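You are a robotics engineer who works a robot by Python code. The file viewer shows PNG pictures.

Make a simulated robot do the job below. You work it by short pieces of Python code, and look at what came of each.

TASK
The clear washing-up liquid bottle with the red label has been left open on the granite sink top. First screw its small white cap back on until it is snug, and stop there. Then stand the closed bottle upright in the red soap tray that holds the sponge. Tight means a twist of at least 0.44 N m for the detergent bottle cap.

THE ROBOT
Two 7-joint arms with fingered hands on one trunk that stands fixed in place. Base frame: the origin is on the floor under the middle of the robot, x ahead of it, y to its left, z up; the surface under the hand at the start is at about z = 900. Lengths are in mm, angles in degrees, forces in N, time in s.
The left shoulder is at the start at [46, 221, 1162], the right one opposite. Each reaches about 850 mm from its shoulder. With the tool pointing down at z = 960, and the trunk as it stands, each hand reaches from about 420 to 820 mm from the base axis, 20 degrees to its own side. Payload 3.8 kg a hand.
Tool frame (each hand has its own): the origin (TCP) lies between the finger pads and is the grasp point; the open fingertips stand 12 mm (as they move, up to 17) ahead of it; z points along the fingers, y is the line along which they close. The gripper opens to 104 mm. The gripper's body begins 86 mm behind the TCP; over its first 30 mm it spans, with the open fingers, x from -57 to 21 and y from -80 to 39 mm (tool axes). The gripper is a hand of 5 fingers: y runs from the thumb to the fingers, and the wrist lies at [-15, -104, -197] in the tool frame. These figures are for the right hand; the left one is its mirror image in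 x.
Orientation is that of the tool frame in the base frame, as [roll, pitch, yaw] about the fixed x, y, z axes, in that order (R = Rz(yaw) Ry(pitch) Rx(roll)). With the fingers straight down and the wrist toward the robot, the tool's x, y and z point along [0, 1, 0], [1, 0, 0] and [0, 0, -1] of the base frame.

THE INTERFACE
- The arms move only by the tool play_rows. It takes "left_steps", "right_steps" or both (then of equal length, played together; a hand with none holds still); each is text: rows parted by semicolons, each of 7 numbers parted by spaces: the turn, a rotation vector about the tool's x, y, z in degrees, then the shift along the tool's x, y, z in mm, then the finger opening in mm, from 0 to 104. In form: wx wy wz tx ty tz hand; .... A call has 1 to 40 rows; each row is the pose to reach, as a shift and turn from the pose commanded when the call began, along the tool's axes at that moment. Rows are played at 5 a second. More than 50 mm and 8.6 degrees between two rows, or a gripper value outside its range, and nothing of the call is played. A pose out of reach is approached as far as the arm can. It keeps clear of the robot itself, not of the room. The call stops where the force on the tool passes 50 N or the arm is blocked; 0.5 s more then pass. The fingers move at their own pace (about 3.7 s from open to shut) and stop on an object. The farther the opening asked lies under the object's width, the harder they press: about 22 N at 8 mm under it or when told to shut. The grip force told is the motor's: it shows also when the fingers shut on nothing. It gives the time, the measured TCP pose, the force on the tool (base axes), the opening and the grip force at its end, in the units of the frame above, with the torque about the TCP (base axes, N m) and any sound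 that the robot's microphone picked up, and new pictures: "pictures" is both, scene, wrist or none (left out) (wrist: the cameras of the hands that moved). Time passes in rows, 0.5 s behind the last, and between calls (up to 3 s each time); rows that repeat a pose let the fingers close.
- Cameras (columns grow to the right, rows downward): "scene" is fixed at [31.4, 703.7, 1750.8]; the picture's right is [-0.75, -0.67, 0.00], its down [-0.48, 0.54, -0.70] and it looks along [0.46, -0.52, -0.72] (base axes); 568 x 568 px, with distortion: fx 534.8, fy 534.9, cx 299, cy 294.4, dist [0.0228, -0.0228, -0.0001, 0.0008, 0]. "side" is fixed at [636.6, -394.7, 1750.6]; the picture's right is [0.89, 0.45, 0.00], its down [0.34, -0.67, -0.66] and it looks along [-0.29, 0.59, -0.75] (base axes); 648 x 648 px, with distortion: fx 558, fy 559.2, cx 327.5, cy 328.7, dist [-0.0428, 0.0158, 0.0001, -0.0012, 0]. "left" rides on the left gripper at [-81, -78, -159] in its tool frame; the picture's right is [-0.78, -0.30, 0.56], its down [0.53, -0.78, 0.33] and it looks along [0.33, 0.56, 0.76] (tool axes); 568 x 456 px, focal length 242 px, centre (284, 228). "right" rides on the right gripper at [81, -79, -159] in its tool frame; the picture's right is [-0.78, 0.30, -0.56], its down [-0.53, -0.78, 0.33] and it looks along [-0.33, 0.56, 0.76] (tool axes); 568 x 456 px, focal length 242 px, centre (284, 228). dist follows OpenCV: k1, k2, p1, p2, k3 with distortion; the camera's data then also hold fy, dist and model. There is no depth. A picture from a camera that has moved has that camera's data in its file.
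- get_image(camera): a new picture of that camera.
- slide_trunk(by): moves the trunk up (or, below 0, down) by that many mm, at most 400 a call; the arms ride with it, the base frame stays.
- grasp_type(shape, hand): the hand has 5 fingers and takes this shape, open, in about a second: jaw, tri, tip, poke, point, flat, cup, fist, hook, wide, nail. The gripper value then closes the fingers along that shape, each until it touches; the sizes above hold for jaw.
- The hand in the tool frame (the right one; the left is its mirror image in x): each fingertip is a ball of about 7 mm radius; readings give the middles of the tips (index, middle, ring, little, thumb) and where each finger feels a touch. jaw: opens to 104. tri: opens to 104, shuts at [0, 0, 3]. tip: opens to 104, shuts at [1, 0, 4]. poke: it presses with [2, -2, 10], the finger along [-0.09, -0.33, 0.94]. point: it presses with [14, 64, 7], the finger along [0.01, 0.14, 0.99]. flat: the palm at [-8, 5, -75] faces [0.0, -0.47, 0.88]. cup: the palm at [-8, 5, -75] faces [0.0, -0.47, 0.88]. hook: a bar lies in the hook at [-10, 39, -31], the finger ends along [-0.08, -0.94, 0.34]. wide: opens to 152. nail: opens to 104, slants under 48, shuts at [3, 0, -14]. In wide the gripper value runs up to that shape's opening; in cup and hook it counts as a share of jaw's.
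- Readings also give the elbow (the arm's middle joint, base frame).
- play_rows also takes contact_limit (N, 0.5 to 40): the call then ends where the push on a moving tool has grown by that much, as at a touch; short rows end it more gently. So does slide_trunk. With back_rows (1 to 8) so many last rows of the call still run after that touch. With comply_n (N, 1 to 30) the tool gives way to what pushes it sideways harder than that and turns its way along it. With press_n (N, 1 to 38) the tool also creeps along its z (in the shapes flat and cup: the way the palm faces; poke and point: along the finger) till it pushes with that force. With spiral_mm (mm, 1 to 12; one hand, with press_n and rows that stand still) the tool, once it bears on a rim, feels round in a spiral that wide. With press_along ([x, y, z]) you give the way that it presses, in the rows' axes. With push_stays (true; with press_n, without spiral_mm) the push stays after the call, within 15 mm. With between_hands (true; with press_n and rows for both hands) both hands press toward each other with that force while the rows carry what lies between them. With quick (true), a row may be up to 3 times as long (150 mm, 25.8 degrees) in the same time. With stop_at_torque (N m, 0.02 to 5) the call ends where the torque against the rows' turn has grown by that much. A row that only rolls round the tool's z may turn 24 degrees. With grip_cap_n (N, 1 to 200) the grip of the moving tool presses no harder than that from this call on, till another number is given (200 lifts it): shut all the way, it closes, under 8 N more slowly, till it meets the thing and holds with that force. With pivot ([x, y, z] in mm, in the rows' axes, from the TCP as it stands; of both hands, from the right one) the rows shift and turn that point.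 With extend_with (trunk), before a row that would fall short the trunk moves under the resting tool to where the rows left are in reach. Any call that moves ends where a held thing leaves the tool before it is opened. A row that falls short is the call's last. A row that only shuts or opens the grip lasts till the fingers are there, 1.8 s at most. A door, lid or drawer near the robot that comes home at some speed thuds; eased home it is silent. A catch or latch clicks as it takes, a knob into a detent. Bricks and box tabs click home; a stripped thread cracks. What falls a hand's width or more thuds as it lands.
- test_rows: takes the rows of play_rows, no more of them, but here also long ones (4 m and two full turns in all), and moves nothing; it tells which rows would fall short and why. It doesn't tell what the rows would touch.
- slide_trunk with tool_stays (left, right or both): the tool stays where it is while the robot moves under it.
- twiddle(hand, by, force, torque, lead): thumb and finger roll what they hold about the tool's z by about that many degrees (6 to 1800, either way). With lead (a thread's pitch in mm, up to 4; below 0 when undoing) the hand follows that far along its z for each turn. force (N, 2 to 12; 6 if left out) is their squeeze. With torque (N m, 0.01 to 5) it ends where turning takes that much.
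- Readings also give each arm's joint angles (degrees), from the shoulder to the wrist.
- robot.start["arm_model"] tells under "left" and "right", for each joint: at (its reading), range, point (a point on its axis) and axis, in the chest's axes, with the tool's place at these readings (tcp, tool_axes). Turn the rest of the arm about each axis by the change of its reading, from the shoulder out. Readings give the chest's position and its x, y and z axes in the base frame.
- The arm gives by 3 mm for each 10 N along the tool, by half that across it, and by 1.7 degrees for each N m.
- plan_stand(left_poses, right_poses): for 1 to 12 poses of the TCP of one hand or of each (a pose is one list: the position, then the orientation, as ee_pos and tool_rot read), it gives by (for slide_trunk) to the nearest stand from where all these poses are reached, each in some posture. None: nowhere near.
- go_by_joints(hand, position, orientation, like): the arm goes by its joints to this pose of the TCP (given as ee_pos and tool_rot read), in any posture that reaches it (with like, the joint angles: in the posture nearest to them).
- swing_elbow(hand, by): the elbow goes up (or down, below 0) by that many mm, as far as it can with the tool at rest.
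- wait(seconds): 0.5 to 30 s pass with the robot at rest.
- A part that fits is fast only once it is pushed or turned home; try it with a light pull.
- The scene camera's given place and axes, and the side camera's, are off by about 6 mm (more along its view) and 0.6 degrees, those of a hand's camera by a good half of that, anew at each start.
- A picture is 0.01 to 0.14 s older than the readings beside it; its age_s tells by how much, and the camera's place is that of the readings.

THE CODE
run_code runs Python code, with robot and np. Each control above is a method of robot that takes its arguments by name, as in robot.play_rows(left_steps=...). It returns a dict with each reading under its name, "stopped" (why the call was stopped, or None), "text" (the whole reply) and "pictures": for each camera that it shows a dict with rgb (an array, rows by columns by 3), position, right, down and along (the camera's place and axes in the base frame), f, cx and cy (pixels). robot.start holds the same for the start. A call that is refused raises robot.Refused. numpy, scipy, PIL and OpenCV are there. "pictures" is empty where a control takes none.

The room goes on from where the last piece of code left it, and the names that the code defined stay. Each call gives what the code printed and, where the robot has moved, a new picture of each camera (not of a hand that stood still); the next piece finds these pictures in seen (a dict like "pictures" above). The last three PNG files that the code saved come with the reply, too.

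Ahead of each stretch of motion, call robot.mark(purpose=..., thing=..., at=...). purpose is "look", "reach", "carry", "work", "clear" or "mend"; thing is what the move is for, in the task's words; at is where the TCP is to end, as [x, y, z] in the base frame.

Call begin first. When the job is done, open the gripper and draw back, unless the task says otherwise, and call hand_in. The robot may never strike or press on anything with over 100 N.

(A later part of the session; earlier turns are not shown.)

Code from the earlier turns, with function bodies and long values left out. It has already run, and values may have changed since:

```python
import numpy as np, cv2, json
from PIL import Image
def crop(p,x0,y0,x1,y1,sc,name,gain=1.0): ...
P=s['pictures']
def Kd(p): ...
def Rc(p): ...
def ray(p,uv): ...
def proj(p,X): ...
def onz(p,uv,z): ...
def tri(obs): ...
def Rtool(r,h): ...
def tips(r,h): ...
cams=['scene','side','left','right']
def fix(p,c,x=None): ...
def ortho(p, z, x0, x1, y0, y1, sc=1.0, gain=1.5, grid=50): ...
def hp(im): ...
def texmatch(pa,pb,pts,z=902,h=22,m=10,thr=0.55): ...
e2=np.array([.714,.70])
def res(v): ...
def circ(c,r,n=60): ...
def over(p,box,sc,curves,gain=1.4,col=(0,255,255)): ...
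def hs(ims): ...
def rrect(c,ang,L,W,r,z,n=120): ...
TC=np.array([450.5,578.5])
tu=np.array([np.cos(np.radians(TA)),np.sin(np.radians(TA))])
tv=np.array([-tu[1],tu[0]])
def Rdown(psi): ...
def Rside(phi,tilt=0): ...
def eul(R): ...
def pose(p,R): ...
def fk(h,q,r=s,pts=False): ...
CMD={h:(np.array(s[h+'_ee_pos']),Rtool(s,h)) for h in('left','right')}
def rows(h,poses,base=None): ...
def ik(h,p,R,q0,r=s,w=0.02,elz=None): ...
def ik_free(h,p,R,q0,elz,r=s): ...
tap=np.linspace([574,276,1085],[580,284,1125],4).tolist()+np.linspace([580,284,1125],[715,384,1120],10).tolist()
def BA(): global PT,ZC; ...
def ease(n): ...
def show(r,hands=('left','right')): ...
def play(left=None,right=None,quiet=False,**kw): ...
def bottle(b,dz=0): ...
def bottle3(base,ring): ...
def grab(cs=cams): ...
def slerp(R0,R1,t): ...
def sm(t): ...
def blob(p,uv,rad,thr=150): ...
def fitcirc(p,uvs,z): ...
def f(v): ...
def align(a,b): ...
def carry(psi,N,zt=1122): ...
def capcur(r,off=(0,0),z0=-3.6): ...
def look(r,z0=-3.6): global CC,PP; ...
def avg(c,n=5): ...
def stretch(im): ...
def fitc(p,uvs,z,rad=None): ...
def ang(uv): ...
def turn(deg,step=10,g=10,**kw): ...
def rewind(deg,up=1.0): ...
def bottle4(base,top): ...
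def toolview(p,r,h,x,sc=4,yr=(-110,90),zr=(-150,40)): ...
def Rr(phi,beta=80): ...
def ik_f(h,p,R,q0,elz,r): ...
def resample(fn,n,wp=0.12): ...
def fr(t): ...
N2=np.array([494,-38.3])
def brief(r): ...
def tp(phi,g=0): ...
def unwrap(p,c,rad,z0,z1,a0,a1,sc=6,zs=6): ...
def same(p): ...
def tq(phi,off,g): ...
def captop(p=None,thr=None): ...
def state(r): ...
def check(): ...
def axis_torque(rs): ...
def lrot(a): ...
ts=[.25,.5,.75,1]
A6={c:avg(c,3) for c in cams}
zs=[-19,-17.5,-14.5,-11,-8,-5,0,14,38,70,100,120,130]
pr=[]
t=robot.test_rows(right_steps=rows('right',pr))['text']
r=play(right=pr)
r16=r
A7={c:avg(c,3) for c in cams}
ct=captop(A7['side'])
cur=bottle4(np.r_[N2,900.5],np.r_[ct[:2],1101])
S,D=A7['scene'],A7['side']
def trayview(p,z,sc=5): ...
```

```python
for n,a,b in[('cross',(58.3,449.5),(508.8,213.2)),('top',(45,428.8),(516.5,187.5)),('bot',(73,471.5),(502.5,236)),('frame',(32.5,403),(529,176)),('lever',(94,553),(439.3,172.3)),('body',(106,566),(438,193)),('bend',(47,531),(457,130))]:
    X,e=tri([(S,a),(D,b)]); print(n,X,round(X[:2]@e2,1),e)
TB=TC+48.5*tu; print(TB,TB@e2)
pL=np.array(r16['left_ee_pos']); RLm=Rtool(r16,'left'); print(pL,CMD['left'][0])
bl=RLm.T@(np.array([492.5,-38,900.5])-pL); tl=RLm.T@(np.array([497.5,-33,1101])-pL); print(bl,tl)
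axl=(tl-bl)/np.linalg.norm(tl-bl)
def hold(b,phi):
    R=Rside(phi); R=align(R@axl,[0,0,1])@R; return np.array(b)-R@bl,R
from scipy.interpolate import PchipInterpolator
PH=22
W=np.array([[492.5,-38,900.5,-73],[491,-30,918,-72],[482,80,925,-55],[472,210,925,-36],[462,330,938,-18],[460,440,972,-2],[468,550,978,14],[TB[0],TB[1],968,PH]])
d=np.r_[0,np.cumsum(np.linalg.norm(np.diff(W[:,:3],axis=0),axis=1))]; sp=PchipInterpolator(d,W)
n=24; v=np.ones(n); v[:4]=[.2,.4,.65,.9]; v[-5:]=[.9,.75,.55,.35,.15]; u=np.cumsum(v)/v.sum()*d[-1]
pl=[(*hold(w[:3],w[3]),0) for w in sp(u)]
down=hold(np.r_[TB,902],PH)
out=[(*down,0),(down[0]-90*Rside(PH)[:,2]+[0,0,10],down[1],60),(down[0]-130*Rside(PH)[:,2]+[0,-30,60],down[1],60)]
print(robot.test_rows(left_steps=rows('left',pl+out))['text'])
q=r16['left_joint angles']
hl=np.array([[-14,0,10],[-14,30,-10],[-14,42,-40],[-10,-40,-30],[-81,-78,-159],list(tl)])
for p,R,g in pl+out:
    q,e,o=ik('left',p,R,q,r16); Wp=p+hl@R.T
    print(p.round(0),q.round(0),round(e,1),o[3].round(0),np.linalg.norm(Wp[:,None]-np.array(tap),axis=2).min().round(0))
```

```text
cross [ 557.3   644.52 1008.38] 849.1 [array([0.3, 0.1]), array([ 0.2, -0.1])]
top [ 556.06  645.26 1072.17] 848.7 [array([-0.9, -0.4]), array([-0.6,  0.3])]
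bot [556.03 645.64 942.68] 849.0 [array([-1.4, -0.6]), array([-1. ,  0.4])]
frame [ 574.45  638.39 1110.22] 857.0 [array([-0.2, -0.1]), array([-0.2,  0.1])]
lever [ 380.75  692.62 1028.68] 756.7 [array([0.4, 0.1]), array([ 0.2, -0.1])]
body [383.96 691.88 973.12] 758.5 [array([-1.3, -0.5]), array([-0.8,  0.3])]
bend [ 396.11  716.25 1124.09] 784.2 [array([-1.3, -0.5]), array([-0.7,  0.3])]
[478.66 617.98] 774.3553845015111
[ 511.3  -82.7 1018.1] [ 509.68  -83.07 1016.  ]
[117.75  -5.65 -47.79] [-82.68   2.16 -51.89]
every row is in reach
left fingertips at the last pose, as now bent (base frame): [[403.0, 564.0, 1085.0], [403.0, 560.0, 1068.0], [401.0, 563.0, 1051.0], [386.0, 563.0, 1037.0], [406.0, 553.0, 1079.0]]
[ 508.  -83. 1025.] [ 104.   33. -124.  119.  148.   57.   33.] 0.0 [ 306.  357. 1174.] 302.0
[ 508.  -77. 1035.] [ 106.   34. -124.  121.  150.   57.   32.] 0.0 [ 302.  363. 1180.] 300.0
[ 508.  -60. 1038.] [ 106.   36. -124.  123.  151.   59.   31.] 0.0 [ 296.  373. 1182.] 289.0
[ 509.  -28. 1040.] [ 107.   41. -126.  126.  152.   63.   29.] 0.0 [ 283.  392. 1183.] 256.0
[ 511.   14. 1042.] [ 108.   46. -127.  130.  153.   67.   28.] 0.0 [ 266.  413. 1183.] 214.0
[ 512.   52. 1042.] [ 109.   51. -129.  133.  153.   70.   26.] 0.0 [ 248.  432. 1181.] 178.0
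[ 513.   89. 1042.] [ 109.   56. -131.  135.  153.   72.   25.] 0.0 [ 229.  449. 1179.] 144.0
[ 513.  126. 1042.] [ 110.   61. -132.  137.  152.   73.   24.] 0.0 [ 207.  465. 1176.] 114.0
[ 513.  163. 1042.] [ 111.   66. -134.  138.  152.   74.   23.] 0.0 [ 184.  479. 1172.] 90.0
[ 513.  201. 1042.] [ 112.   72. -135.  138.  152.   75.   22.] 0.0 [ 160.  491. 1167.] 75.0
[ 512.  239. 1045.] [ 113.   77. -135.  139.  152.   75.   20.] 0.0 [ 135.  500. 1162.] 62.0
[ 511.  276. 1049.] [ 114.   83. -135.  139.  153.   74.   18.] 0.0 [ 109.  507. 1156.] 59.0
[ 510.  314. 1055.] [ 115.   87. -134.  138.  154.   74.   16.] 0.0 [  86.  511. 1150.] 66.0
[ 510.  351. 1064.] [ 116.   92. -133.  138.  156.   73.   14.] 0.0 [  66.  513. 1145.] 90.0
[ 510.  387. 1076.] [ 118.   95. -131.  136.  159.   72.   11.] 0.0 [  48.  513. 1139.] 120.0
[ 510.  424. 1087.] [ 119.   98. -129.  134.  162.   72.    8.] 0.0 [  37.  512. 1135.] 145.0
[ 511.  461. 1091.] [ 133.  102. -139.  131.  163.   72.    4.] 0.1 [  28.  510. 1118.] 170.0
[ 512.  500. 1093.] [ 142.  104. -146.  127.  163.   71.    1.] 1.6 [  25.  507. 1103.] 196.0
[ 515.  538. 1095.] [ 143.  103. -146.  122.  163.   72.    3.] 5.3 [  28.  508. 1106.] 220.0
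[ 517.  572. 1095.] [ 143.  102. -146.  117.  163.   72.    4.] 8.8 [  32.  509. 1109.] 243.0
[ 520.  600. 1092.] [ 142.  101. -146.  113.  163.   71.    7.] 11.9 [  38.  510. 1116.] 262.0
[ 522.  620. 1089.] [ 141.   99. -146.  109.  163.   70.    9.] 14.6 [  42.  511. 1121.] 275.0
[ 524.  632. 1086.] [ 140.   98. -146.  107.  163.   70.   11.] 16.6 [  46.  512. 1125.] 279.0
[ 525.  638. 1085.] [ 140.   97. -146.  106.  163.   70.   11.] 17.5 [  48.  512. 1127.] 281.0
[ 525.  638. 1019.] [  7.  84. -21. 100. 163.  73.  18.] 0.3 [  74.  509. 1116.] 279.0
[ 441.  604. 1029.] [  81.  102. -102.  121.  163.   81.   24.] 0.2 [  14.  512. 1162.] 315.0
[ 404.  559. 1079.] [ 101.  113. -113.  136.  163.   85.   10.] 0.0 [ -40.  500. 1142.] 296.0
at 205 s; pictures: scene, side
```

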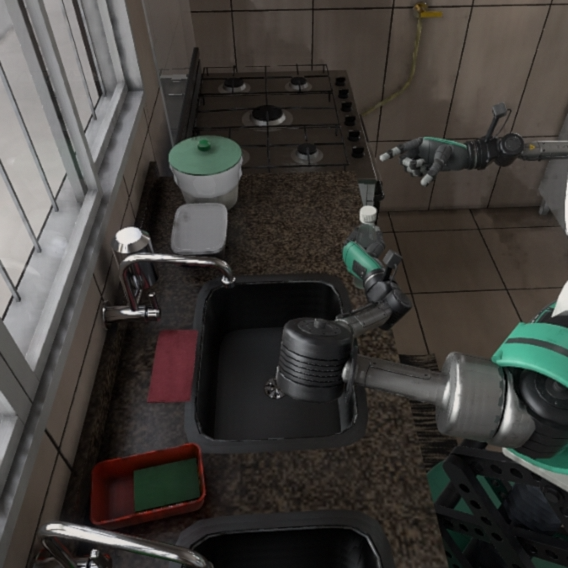

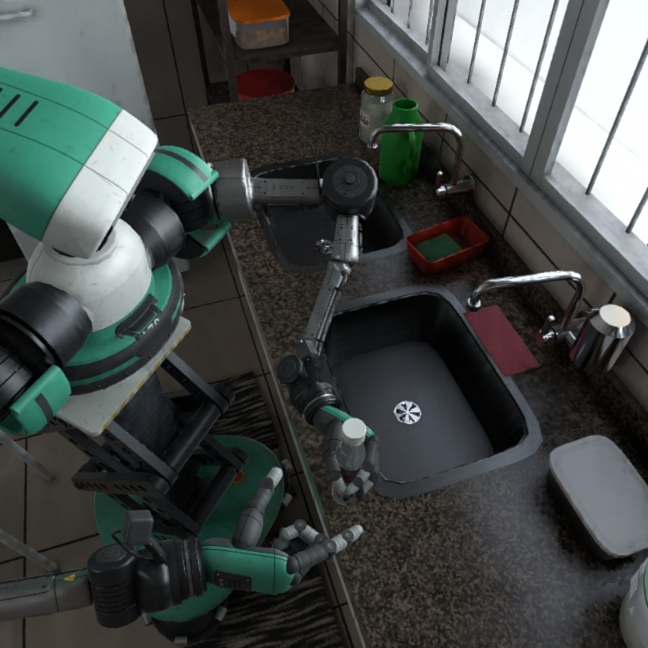

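```python
def mk(PH):
    W=np.array([[492.5,-38,900.5,-73],[491,-30,918,-72],[482,80,925,-57],[474,210,925,-40],[464,330,936,-26],[462,440,968,-26+(PH+26)*.4],[470,550,971,-26+(PH+26)*.8],[TB[0]+1,TB[1]+1.5,962,PH]])
    d=np.r_[0,np.cumsum(np.linalg.norm(np.diff(W[:,:3],axis=0),axis=1))]; sp=PchipInterpolator(d,W)
    u=np.cumsum(v)/v.sum()*d[-1]
    pl=[(*hold(w[:3],w[3]),0) for w in sp(u)]
    dn=[(*hold(np.r_[TB,z],PH),0) for z in (940,920,902)]
    out=[(dn[-1][0]-k*Rside(PH)[:,2]+[0,0,k*.1],dn[-1][1],60) for k in (30,60,90,120)]
    return pl,dn+out
for PH in (-10,0,8):
    pl,ex=mk(PH); print(PH,robot.test_rows(left_steps=rows('left',pl+ex))['text'].split('\n')[0])
    q=r16['left_joint angles']
    for i,(p,R,g) in enumerate(pl+ex):
        q,e,o=ik('left',p,R,q,r16)
        if i in(10,14,17,20) or i>=23: print('  ',p.round(0),q.round(0),round(e,1),o[3].round(0),o[5].round(0))
```

```text
-10 every row is in reach
   [ 512.  235. 1044.] [ 114.   81. -136.  138.  148.   66.   21.] 0.0 [ 116.  505. 1158.] [ 290.  257. 1030.]
   [ 509.  377. 1074.] [ 116.  105. -128.  135.  153.   49.   11.] 0.0 [   4.  508. 1125.] [ 287.  354. 1059.]
   [ 513.  482. 1087.] [ 117.  111. -122.  125.  157.   38.    9.] 0.0 [ -25.  501. 1117.] [ 294.  437. 1072.]
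   [ 524.  575. 1085.] [ 119.  110. -121.  110.  156.   30.   13.] 0.0 [ -16.  504. 1117.] [ 309.  513. 1070.]
   [ 529.  612. 1079.] [ 122.  108. -124.  103.  152.   27.   18.] 0.0 [  -6.  506. 1118.] [ 317.  544. 1064.]
   [ 528.  610. 1057.] [ 123.  107. -129.  102.  146.   28.   24.] 0.0 [  -3.  506. 1114.] [ 316.  542. 1042.]
   [ 528.  610. 1037.] [ 125.  106. -134.  101.  140.   30.   30.] 0.0 [   1.  506. 1112.] [ 316.  542. 1022.]
   [ 528.  610. 1019.] [ 126.  105. -138.   99.  135.   32.   35.] 0.0 [   7.  507. 1113.] [ 316.  542. 1004.]
   [ 499.  616. 1022.] [ 124.  112. -133.  103.  134.   28.   33.] 0.0 [ -26.  499. 1101.] [ 286.  548. 1007.]
   [ 469.  621. 1025.] [ 122.  119. -129.  106.  131.   24.   32.] 0.0 [ -55.  487. 1093.] [ 257.  553. 1010.]
   [ 440.  626. 1028.] [ 120.  125. -126.  109.  128.   20.   33.] 0.0 [ -83.  473. 1085.] [ 227.  558. 1013.]
   [ 410.  631. 1031.] [ 120.  132. -124.  111.  124.   15.   34.] 0.0 [-108.  455. 1075.] [ 198.  563. 1016.]
0 every row is in reach
   [ 512.  235. 1044.] [ 114.   81. -136.  138.  148.   65.   21.] 0.0 [ 114.  506. 1158.] [ 290.  258. 1030.]
   [ 510.  378. 1074.] [ 117.  103. -129.  135.  154.   53.   11.] 0.0 [  10.  510. 1127.] [ 289.  348. 1059.]
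   [ 514.  487. 1087.] [ 118.  109. -123.  126.  159.   47.    8.] 0.0 [ -13.  505. 1119.] [ 301.  420. 1072.]
   [ 524.  583. 1085.] [ 119.  106. -123.  112.  161.   44.   10.] 0.0 [  -2.  507. 1122.] [ 323.  488. 1070.]
   [ 530.  621. 1079.] [ 120.  104. -124.  106.  159.   42.   13.] 0.0 [   9.  509. 1126.] [ 332.  517. 1064.]
   [ 529.  619. 1057.] [ 119.  103. -128.  105.  155.   43.   19.] 0.0 [  13.  510. 1126.] [ 331.  515. 1042.]
   [ 529.  619. 1037.] [ 119.  102. -131.  103.  151.   45.   24.] 0.0 [  20.  511. 1128.] [ 331.  515. 1022.]
   [ 529.  619. 1019.] [ 118.  100. -134.  102.  148.   46.   29.] 0.0 [  27.  511. 1130.] [ 331.  515. 1004.]
   [ 499.  619. 1022.] [ 117.  107. -131.  107.  146.   44.   26.] 0.0 [  -8.  506. 1119.] [ 301.  515. 1007.]
   [ 469.  619. 1025.] [ 115.  114. -127.  111.  145.   42.   24.] 0.0 [ -41.  496. 1112.] [ 271.  515. 1010.]
   [ 439.  619. 1028.] [ 113.  121. -125.  115.  143.   39.   23.] 0.0 [ -72.  484. 1109.] [ 241.  515. 1013.]
   [ 409.  619. 1031.] [ 111.  127. -123.  119.  141.   36.   23.] 0.0 [-102.  468. 1107.] [ 211.  515. 1016.]
8 every row is in reach
   [ 511.  235. 1044.] [ 114.   81. -136.  138.  148.   65.   21.] 0.0 [ 114.  506. 1157.] [ 290.  258. 1030.]
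   [ 510.  380. 1074.] [ 117.  102. -129.  136.  155.   56.   11.] 0.0 [  16.  510. 1128.] [ 290.  342. 1059.]
   [ 515.  491. 1087.] [ 119.  106. -125.  127.  161.   55.    7.] 0.0 [  -1.  507. 1122.] [ 308.  406. 1072.]
   [ 524.  590. 1085.] [ 132.  105. -134.  113.  163.   54.    5.] 0.1 [  11.  507. 1110.] [ 336.  470. 1070.]
   [ 529.  628. 1079.] [ 133.  103. -136.  106.  163.   53.    8.] 0.0 [  23.  510. 1116.] [ 348.  497. 1064.]
   [ 528.  626. 1057.] [ 132.  101. -139.  105.  160.   54.   13.] 0.0 [  27.  510. 1118.] [ 347.  496. 1042.]
   [ 528.  626. 1037.] [ 131.  100. -142.  104.  157.   55.   19.] 0.0 [  34.  511. 1122.] [ 347.  496. 1022.]
   [ 528.  626. 1019.] [ 130.   97. -146.  102.  155.   57.   24.] 0.0 [  42.  512. 1127.] [ 347.  496. 1004.]
   [ 499.  622. 1022.] [ 128.  106. -140.  108.  153.   55.   18.] 0.0 [   4.  506. 1107.] [ 317.  491. 1007.]
   [ 469.  618. 1025.] [ 125.  114. -136.  114.  151.   53.   15.] 0.0 [ -30.  496. 1095.] [ 288.  487. 1010.]
   [ 439.  614. 1028.] [ 122.  121. -132.  119.  149.   51.   12.] 0.0 [ -63.  483. 1087.] [ 258.  483. 1013.]
   [ 409.  609. 1031.] [ 119.  127. -129.  123.  148.   49.   11.] 0.0 [ -94.  467. 1085.] [ 228.  479. 1016.]
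at 209 s; pictures: scene, side
```

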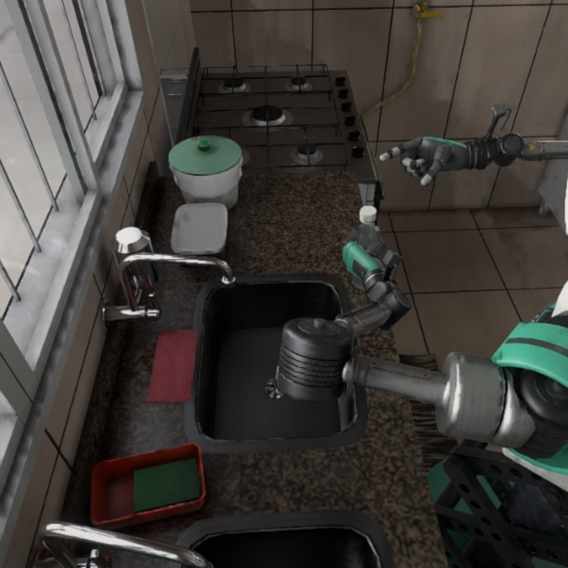

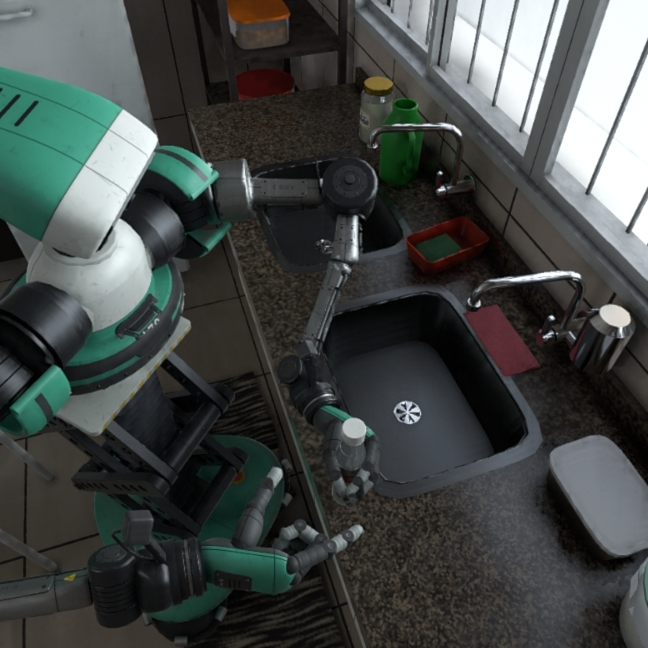

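```python
PH=5; pl,ex=mk(PH)
robot.mark(purpose='carry',thing='washing-up liquid bottle',at=[float(a) for a in hold(np.r_[TB,902],PH)[0]])
r=play(left=pl); r17=r
def look2(r):
    global AA
    AA={c:avg(c,3) for c in cams}
    p=np.array(r['left_ee_pos']); R=Rtool(r,'left'); b=p+R@bl; t=p+R@tl
    print('base',b,'top',t,'u',(b[:2]-TC)@tu,'v',(b[:2]-TC)@tv)
    cur=bottle4(b,t)
    Image.fromarray(over(AA['scene'],(20,400,200,540),6,cur,1.6)).save('a.png')
    Image.fromarray(over(AA['side'],(405,130,535,280),6,cur,1.6)).save('b.png')
    uv=proj(AA['right'],b+[0,0,60])[0].astype(int)
    Image.fromarray(hs([over(AA['left'],(130,130,420,400),2,cur),over(AA['right'],(max(0,uv[0]-50),uv[1]-45,uv[0]+50,min(456,uv[1]+55)),7,cur,1.8)])).save('c.png')
look2(r)
```

```text
t 214.8 stopped: None
left_ee_pos: [531.1, 625.8, 1077.8]
left_tool_rot: [114.2, 87.5, 119.4]
left_force: [0.2, -0.6, -2.7]
left_wrist_torque: [0.0, -0.15, -0.01]
left_gripper_width: 6.5
left_grip_force: 22.0
left_shape: jaw
left_fingertips: [[-6.0, 4.9, 2.2], [11.2, 1.8, -0.2], [27.9, 3.4, 0.0], [42.7, 7.9, -13.1], [-0.5, -6.4, 0.2]]
left_touch: [[-9.7, 21.3, -49.0], -, -, [49.8, 16.0, -52.8], [-2.2, -23.3, -56.1]]
left_joint angles: [103.6, 100.2, -111.2, 106.3, 162.1, 50.8, 16.2]
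left_elbow: [23.4, 515.5, 1145.8]
left joints allow a turn about the tool's z of: [330.0, 0.0]
chest position: [7.7, -0.8, 1163.6]
base [481.5  620.3  960.79] top [ 481.01  620.08 1161.41] u 52.03411854419879 v -0.9670532796345015
at 215 s; pictures: scene, left, side, a.png, b.png, c.png
```

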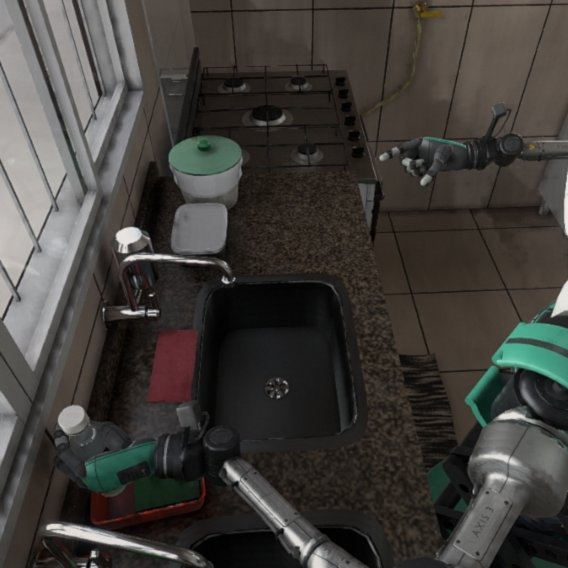

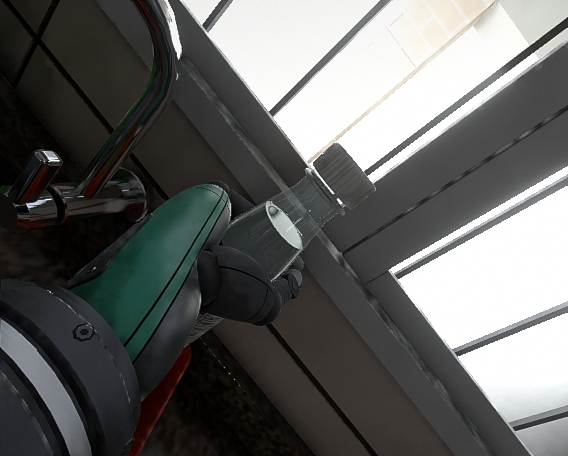

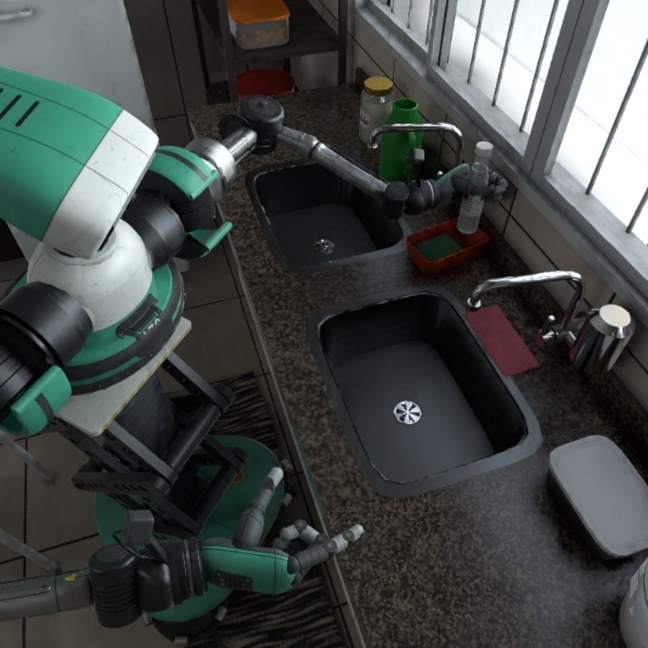

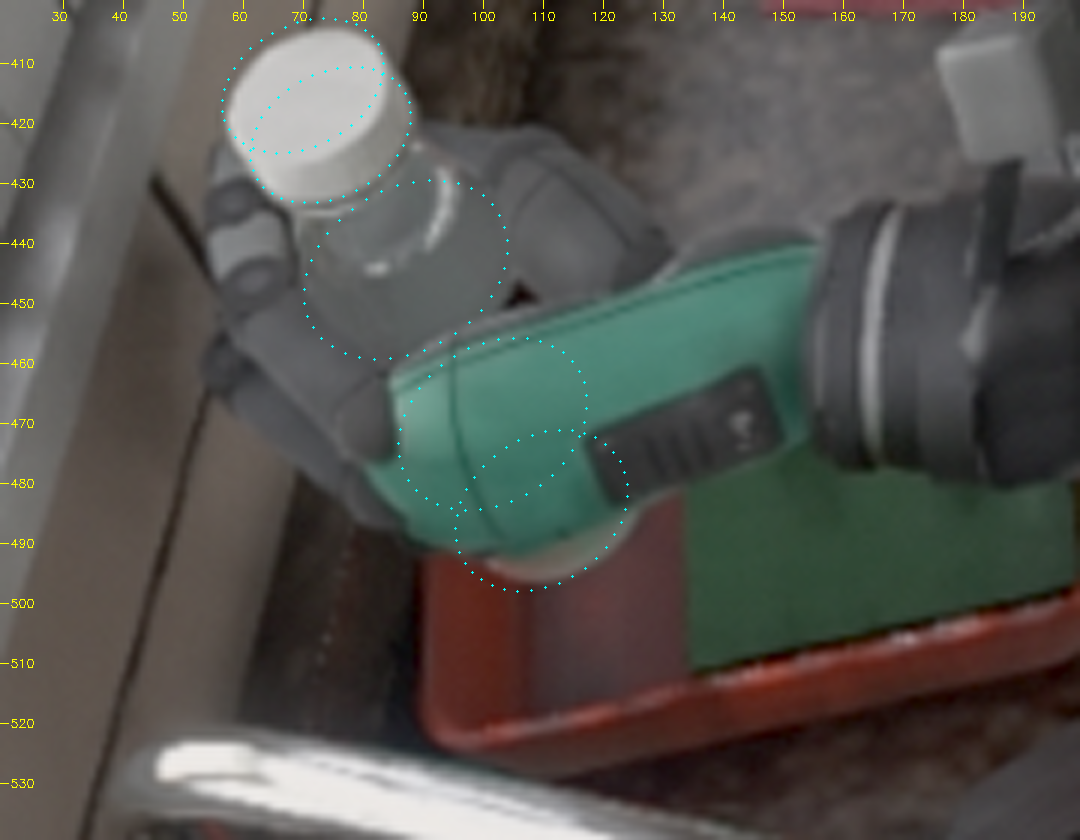

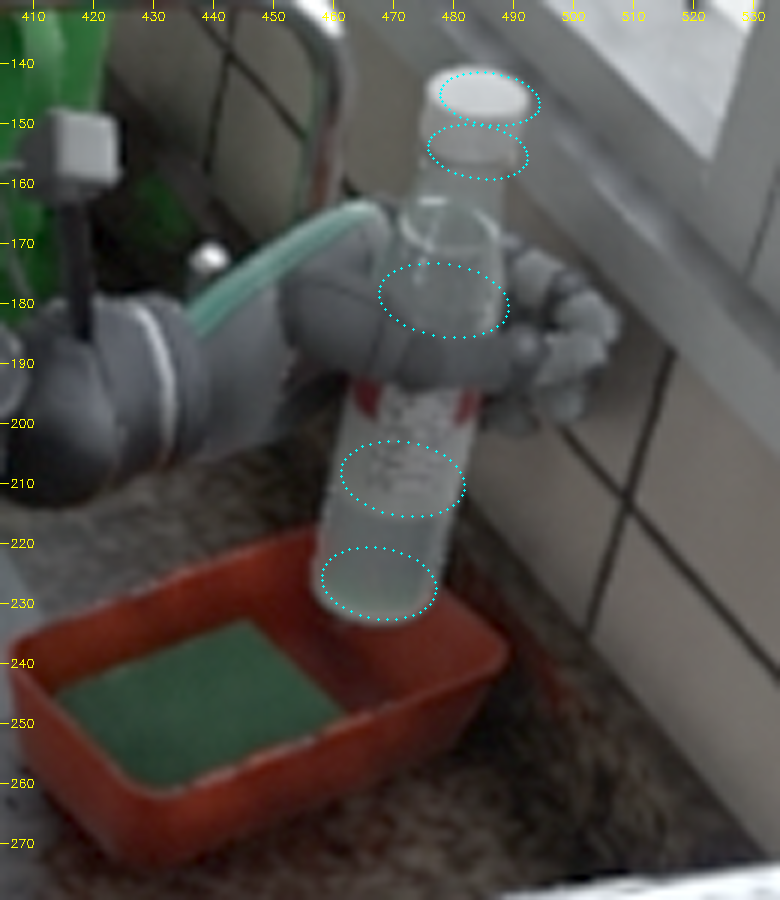

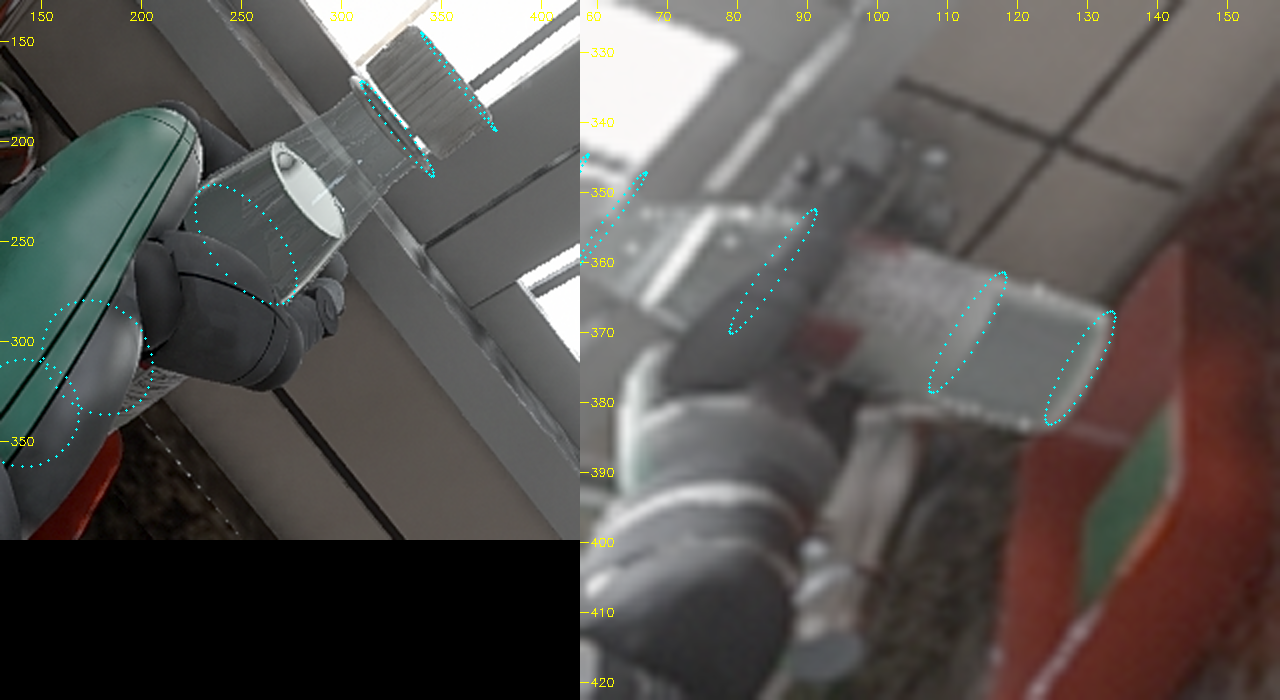

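```python
pL,RT=CMD['left']
ds=[10,20,30,38,45,50,54,57,59,61,63]
r=play(left=[(pL+np.r_[-1.3*tu*sm((d-34)/16),-d],RT,0) for d in ds],contact_limit=3.5); r18=r
look2(r)
```

```text
t 221.7 stopped: stopped in row 11 (left hand): the force on the tool changed by as much as was asked; the commanded pose now lies on the row's line, as far along as the tool got
left_ee_pos: [528.9, 624.7, 1020.8]
left_tool_rot: [117.8, 87.4, 123.1]
left_force: [0.4, 0.4, -1.9]
left_wrist_torque: [0.02, -0.06, 0.0]
left_gripper_width: 6.5
left_grip_force: 22.1
left_shape: jaw
left_fingertips: [[-6.0, 4.9, 2.2], [11.2, 1.8, -0.2], [27.9, 3.4, 0.0], [42.7, 7.9, -13.1], [-0.5, -6.4, 0.2]]
left_touch: [[-10.7, 21.8, -49.6], -, -, [50.4, 16.3, -53.2], [-1.8, -23.2, -56.7]]
left_joint angles: [98.4, 96.0, -116.3, 102.5, 154.4, 54.4, 28.5]
left_elbow: [42.6, 515.8, 1144.9]
left joints allow a turn about the tool's z of: [320.0, -10.0]
chest position: [7.6, -0.9, 1163.5]
stopped in row 11 (left hand): the force on the tool changed by as much as was asked; the commanded pose now lies on the row's line, as far along as the tool got
base [478.93 619.12 903.95] top [ 479.1   618.89 1104.58] u 49.57384998056161 v 0.4412383953755096
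at 222 s; pictures: scene, left, side, a.png, b.png, c.png
```

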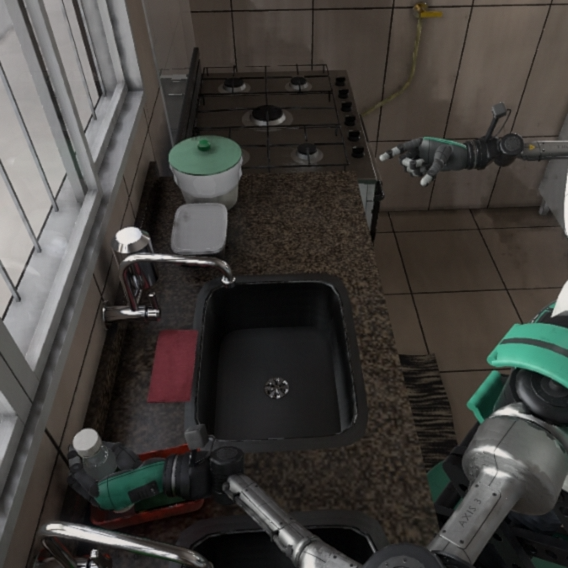

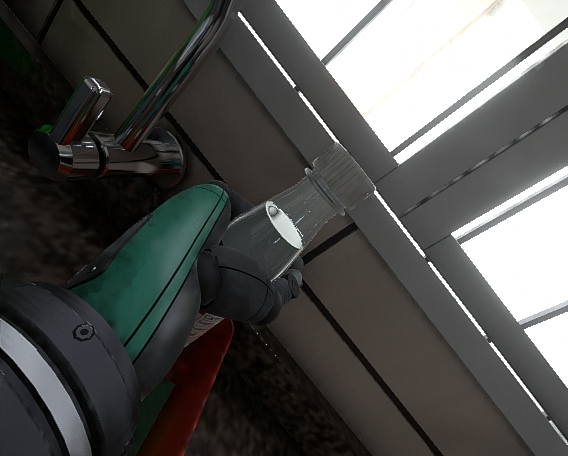

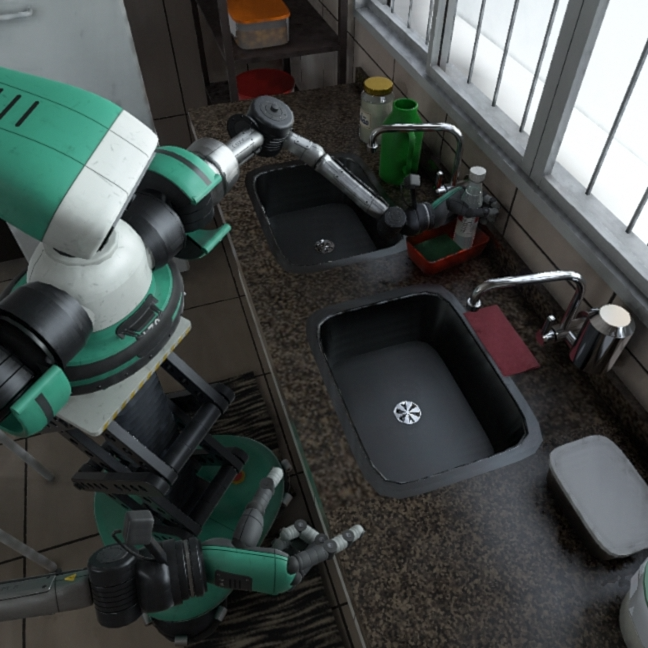

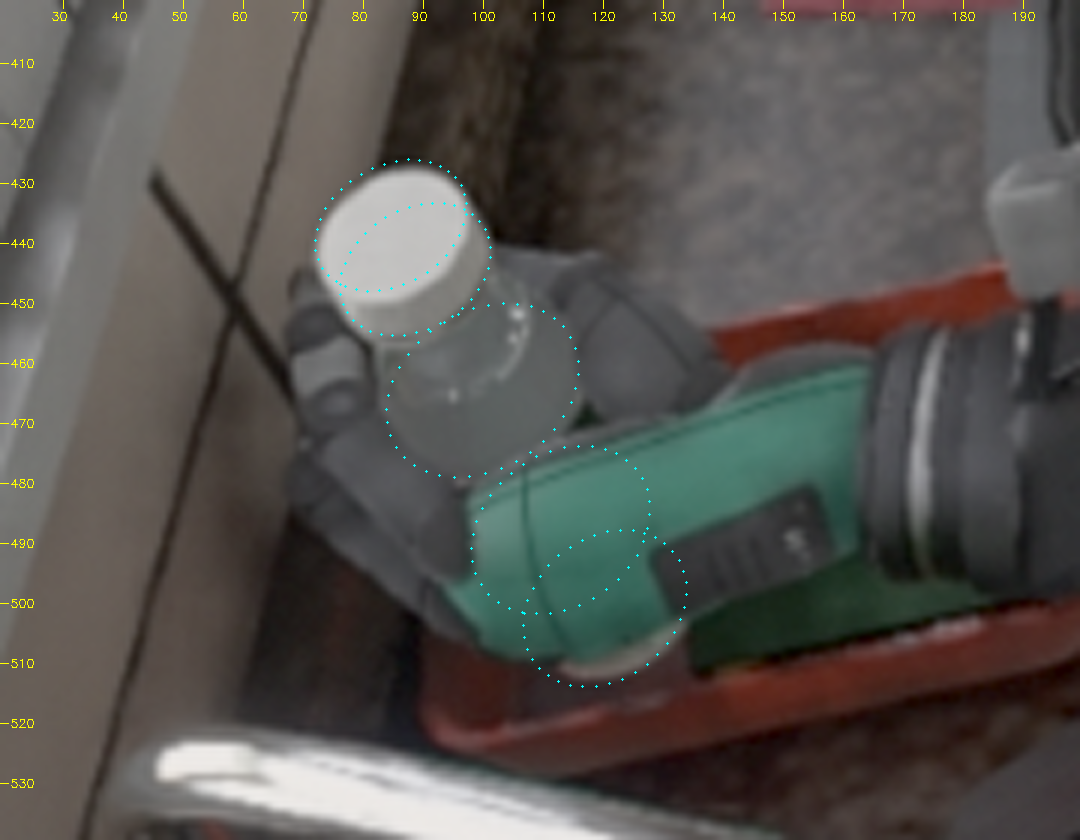

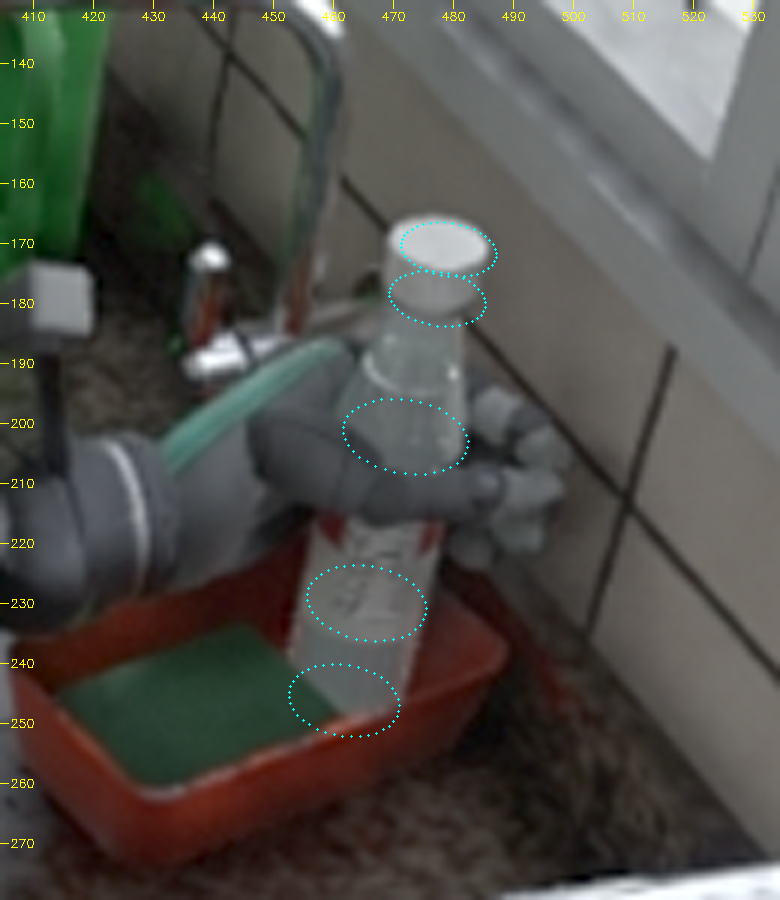

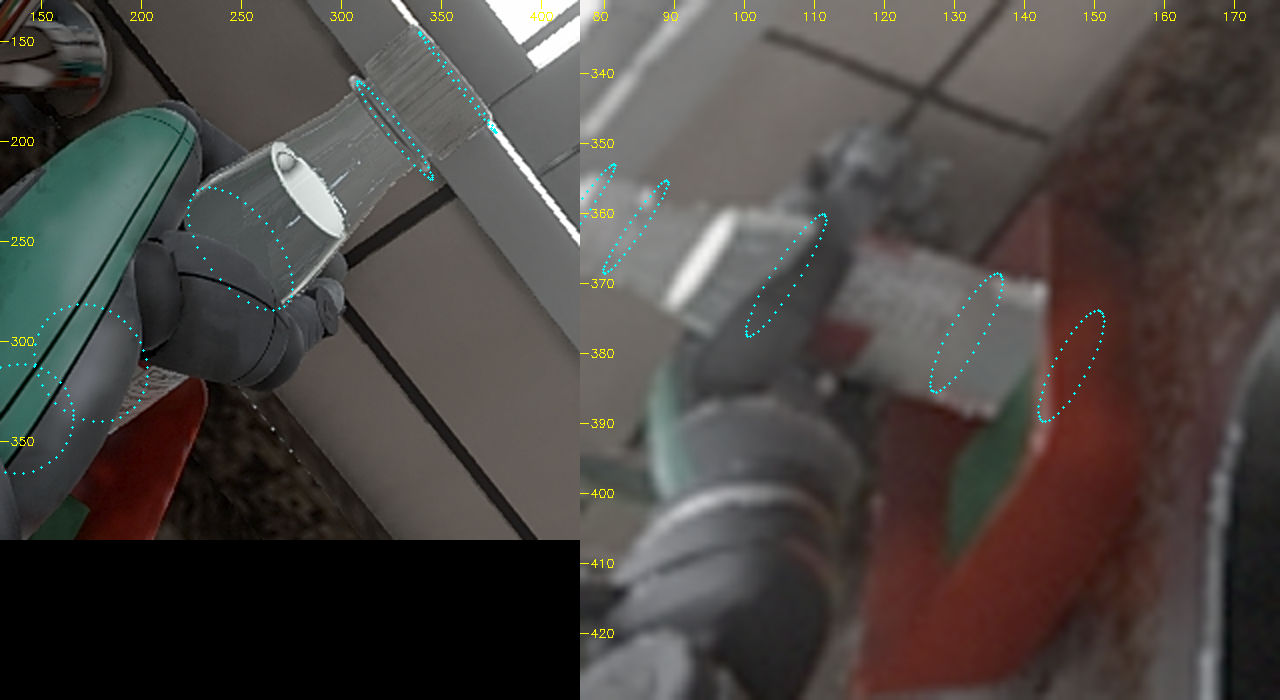

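```python
CMD['left']=(np.array(r18['left_ee_pos']),RT)
p0=CMD['left'][0]+[0,0,-0.8]; Zt=Rside(PH)[:,2]; Yt=Rside(PH)[:,1]
path=[(p0,RT,0),(p0,RT,18)]
for k in (3,7,11,16,22,28,36,46,58,72,86):
    path.append((p0-k*Zt-2*sm(k/25)*Yt+[0,0,25*sm(k/110)],RT,62))
pe=path[-1][0]
for d in ([-11,-8,8],[-19,-24,22],[-24,-44,37],[-26,-58,47],[-27,-63,50]): path.append((pe+d,RT,62))
t=robot.test_rows(left_steps=rows('left',path))['text']; print(t.split('\n')[0])
if 'every row' in t:
    robot.mark(purpose='clear',thing='washing-up liquid bottle',at=[float(a) for a in path[-1][0]])
    r=play(left=path)
    AA={c:avg(c,3) for c in cams}
    cur=bottle4(np.r_[TB,903],np.r_[TB,1103.5])
    Image.fromarray(over(AA['scene'],(50,410,220,540),6,cur,1.6)).save('a.png')
    Image.fromarray(over(AA['side'],(395,150,525,285),7,cur,1.6)).save('b.png')
    Image.fromarray(crop(AA['left'],120,100,420,400,3,None,1.8)).save('c.png')
```

```text
every row is in reach
t 230.0 stopped: None
left_ee_pos: [417.0, 552.0, 1091.5]
left_tool_rot: [117.8, 87.4, 123.1]
left_force: [-0.4, -0.3, 0.0]
left_wrist_torque: [-0.01, 0.02, -0.03]
left_gripper_width: 61.0
left_grip_force: 0.0
left_shape: jaw
left_fingertips: [[-5.5, 36.4, 4.6], [10.7, 38.2, 3.6], [26.8, 38.4, 0.1], [41.5, 39.5, -12.7], [0.9, -37.4, 3.4]]
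left_joint angles: [93.9, 122.5, -104.8, 136.1, 159.5, 58.1, 13.5]
left_elbow: [-88.1, 485.1, 1160.9]
left joints allow a turn about the tool's z of: [280.0, 0.0]
chest position: [7.4, -1.0, 1163.6]
at 230 s; pictures: scene, left, side, a.png, b.png, c.png
```

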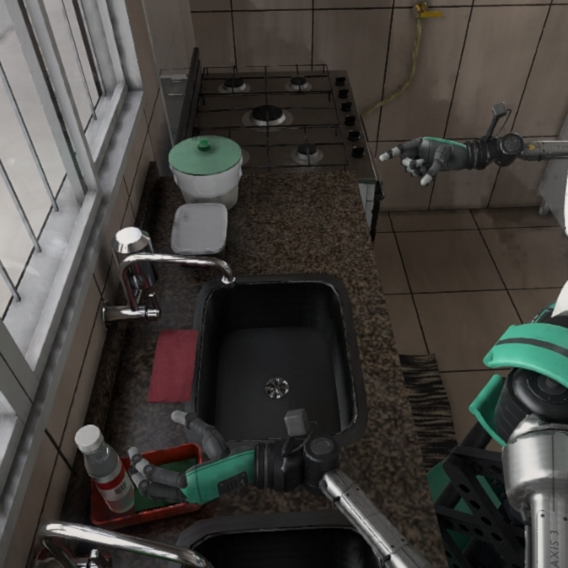

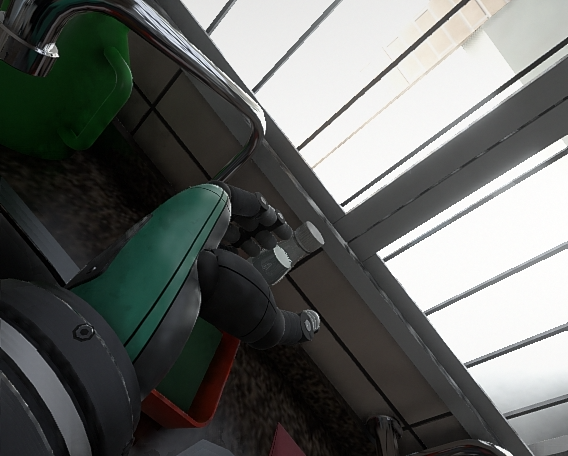

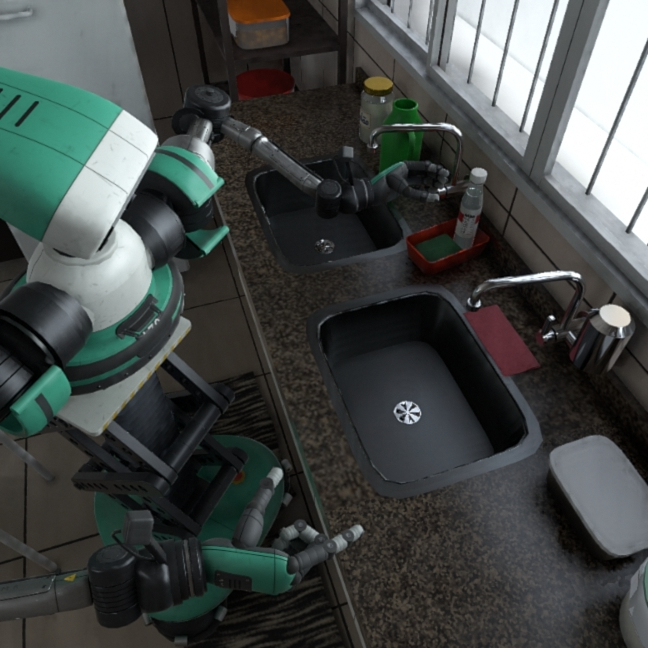

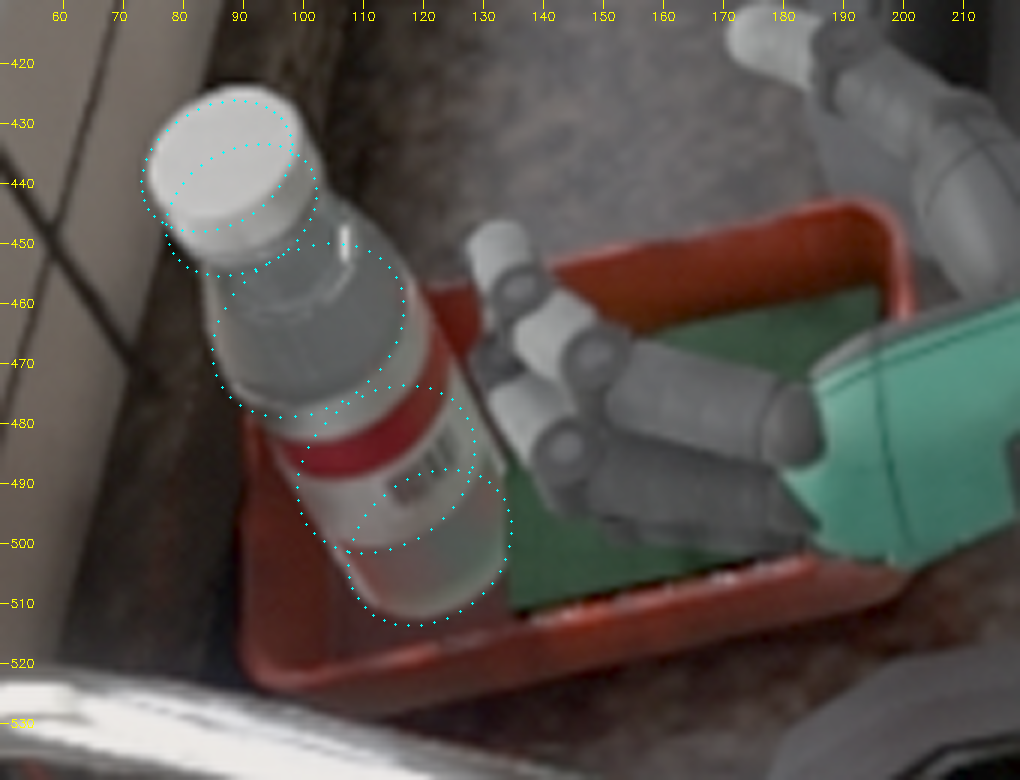

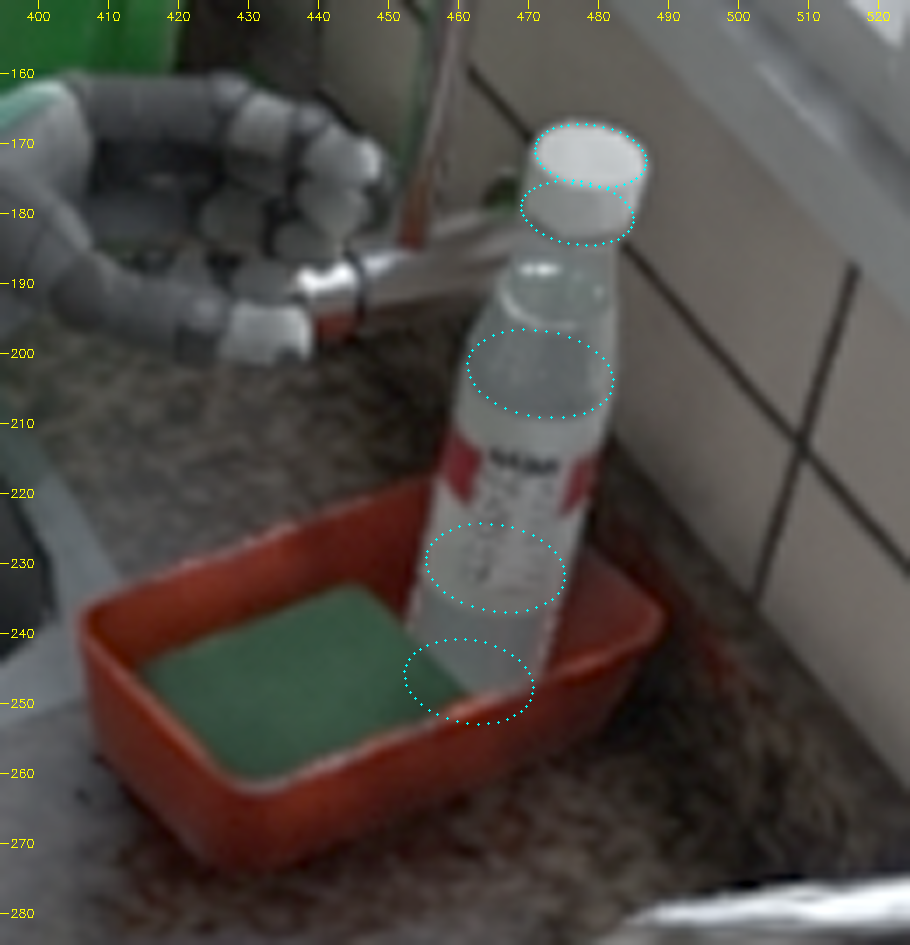

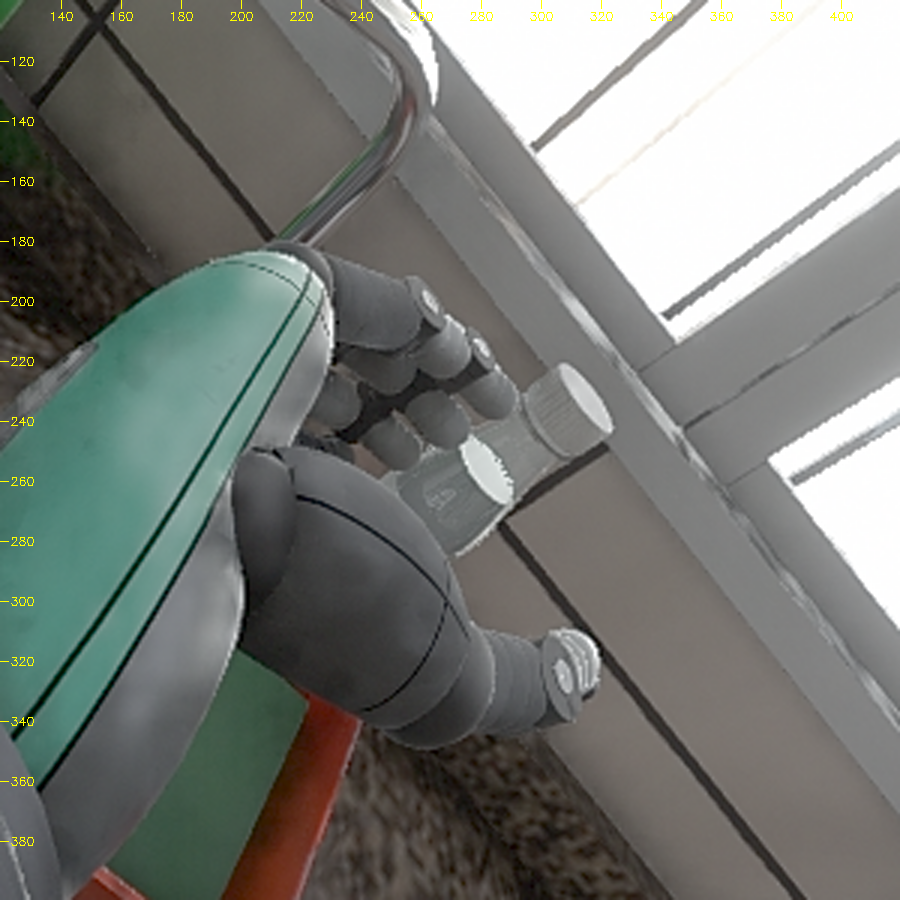

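```python
p0,R0=CMD['left']; E=np.array([428,455,1105.])
path=[(p0+(E-p0)*t,slerp(R0,Rside(-15),t),80) for t in ease(6)]
t=robot.test_rows(left_steps=rows('left',path))['text']; print(t.split('\n')[0])
if 'every row' in t:
    robot.mark(purpose='clear',thing='washing-up liquid bottle',at=[float(a) for a in E])
    r=play(left=path)
    AA={c:avg(c,2) for c in('scene','side')}
    Image.fromarray(hs([crop(P['scene'],0,100,300,568,2,None,1.5),crop(AA['scene'],0,100,300,568,2,None,1.5)])).save('a.png')
    print(tri([(AA['scene'],(86.7,434.7)),(AA['side'],(478.6,171.6))]))
```

```text
every row is in reach
t 235.1 stopped: None
left_ee_pos: [428.1, 453.3, 1105.9]
left_tool_rot: [29.7, 89.8, 14.9]
left_force: [0.2, 0.0, 0.1]
left_wrist_torque: [0.03, 0.0, 0.0]
left_gripper_width: 79.6
left_grip_force: 0.0
left_shape: jaw
left_fingertips: [[-5.7, 46.7, 4.4], [11.1, 47.1, 3.7], [27.4, 46.9, -0.3], [41.6, 49.3, -15.0], [-0.2, -48.4, 2.9]]
left_joint angles: [95.1, 126.5, -104.4, 143.2, 154.8, 41.1, 16.6]
left_elbow: [-105.3, 473.6, 1157.6]
left joints allow a turn about the tool's z of: [330.0, -10.0]
chest position: [8.3, 0.3, 1164.1]
(array([ 478.81,  615.31, 1105.62]), [array([0.3, 0.1]), array([ 0.2, -0.1])])
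at 235 s; pictures: scene, left, side, a.png
```

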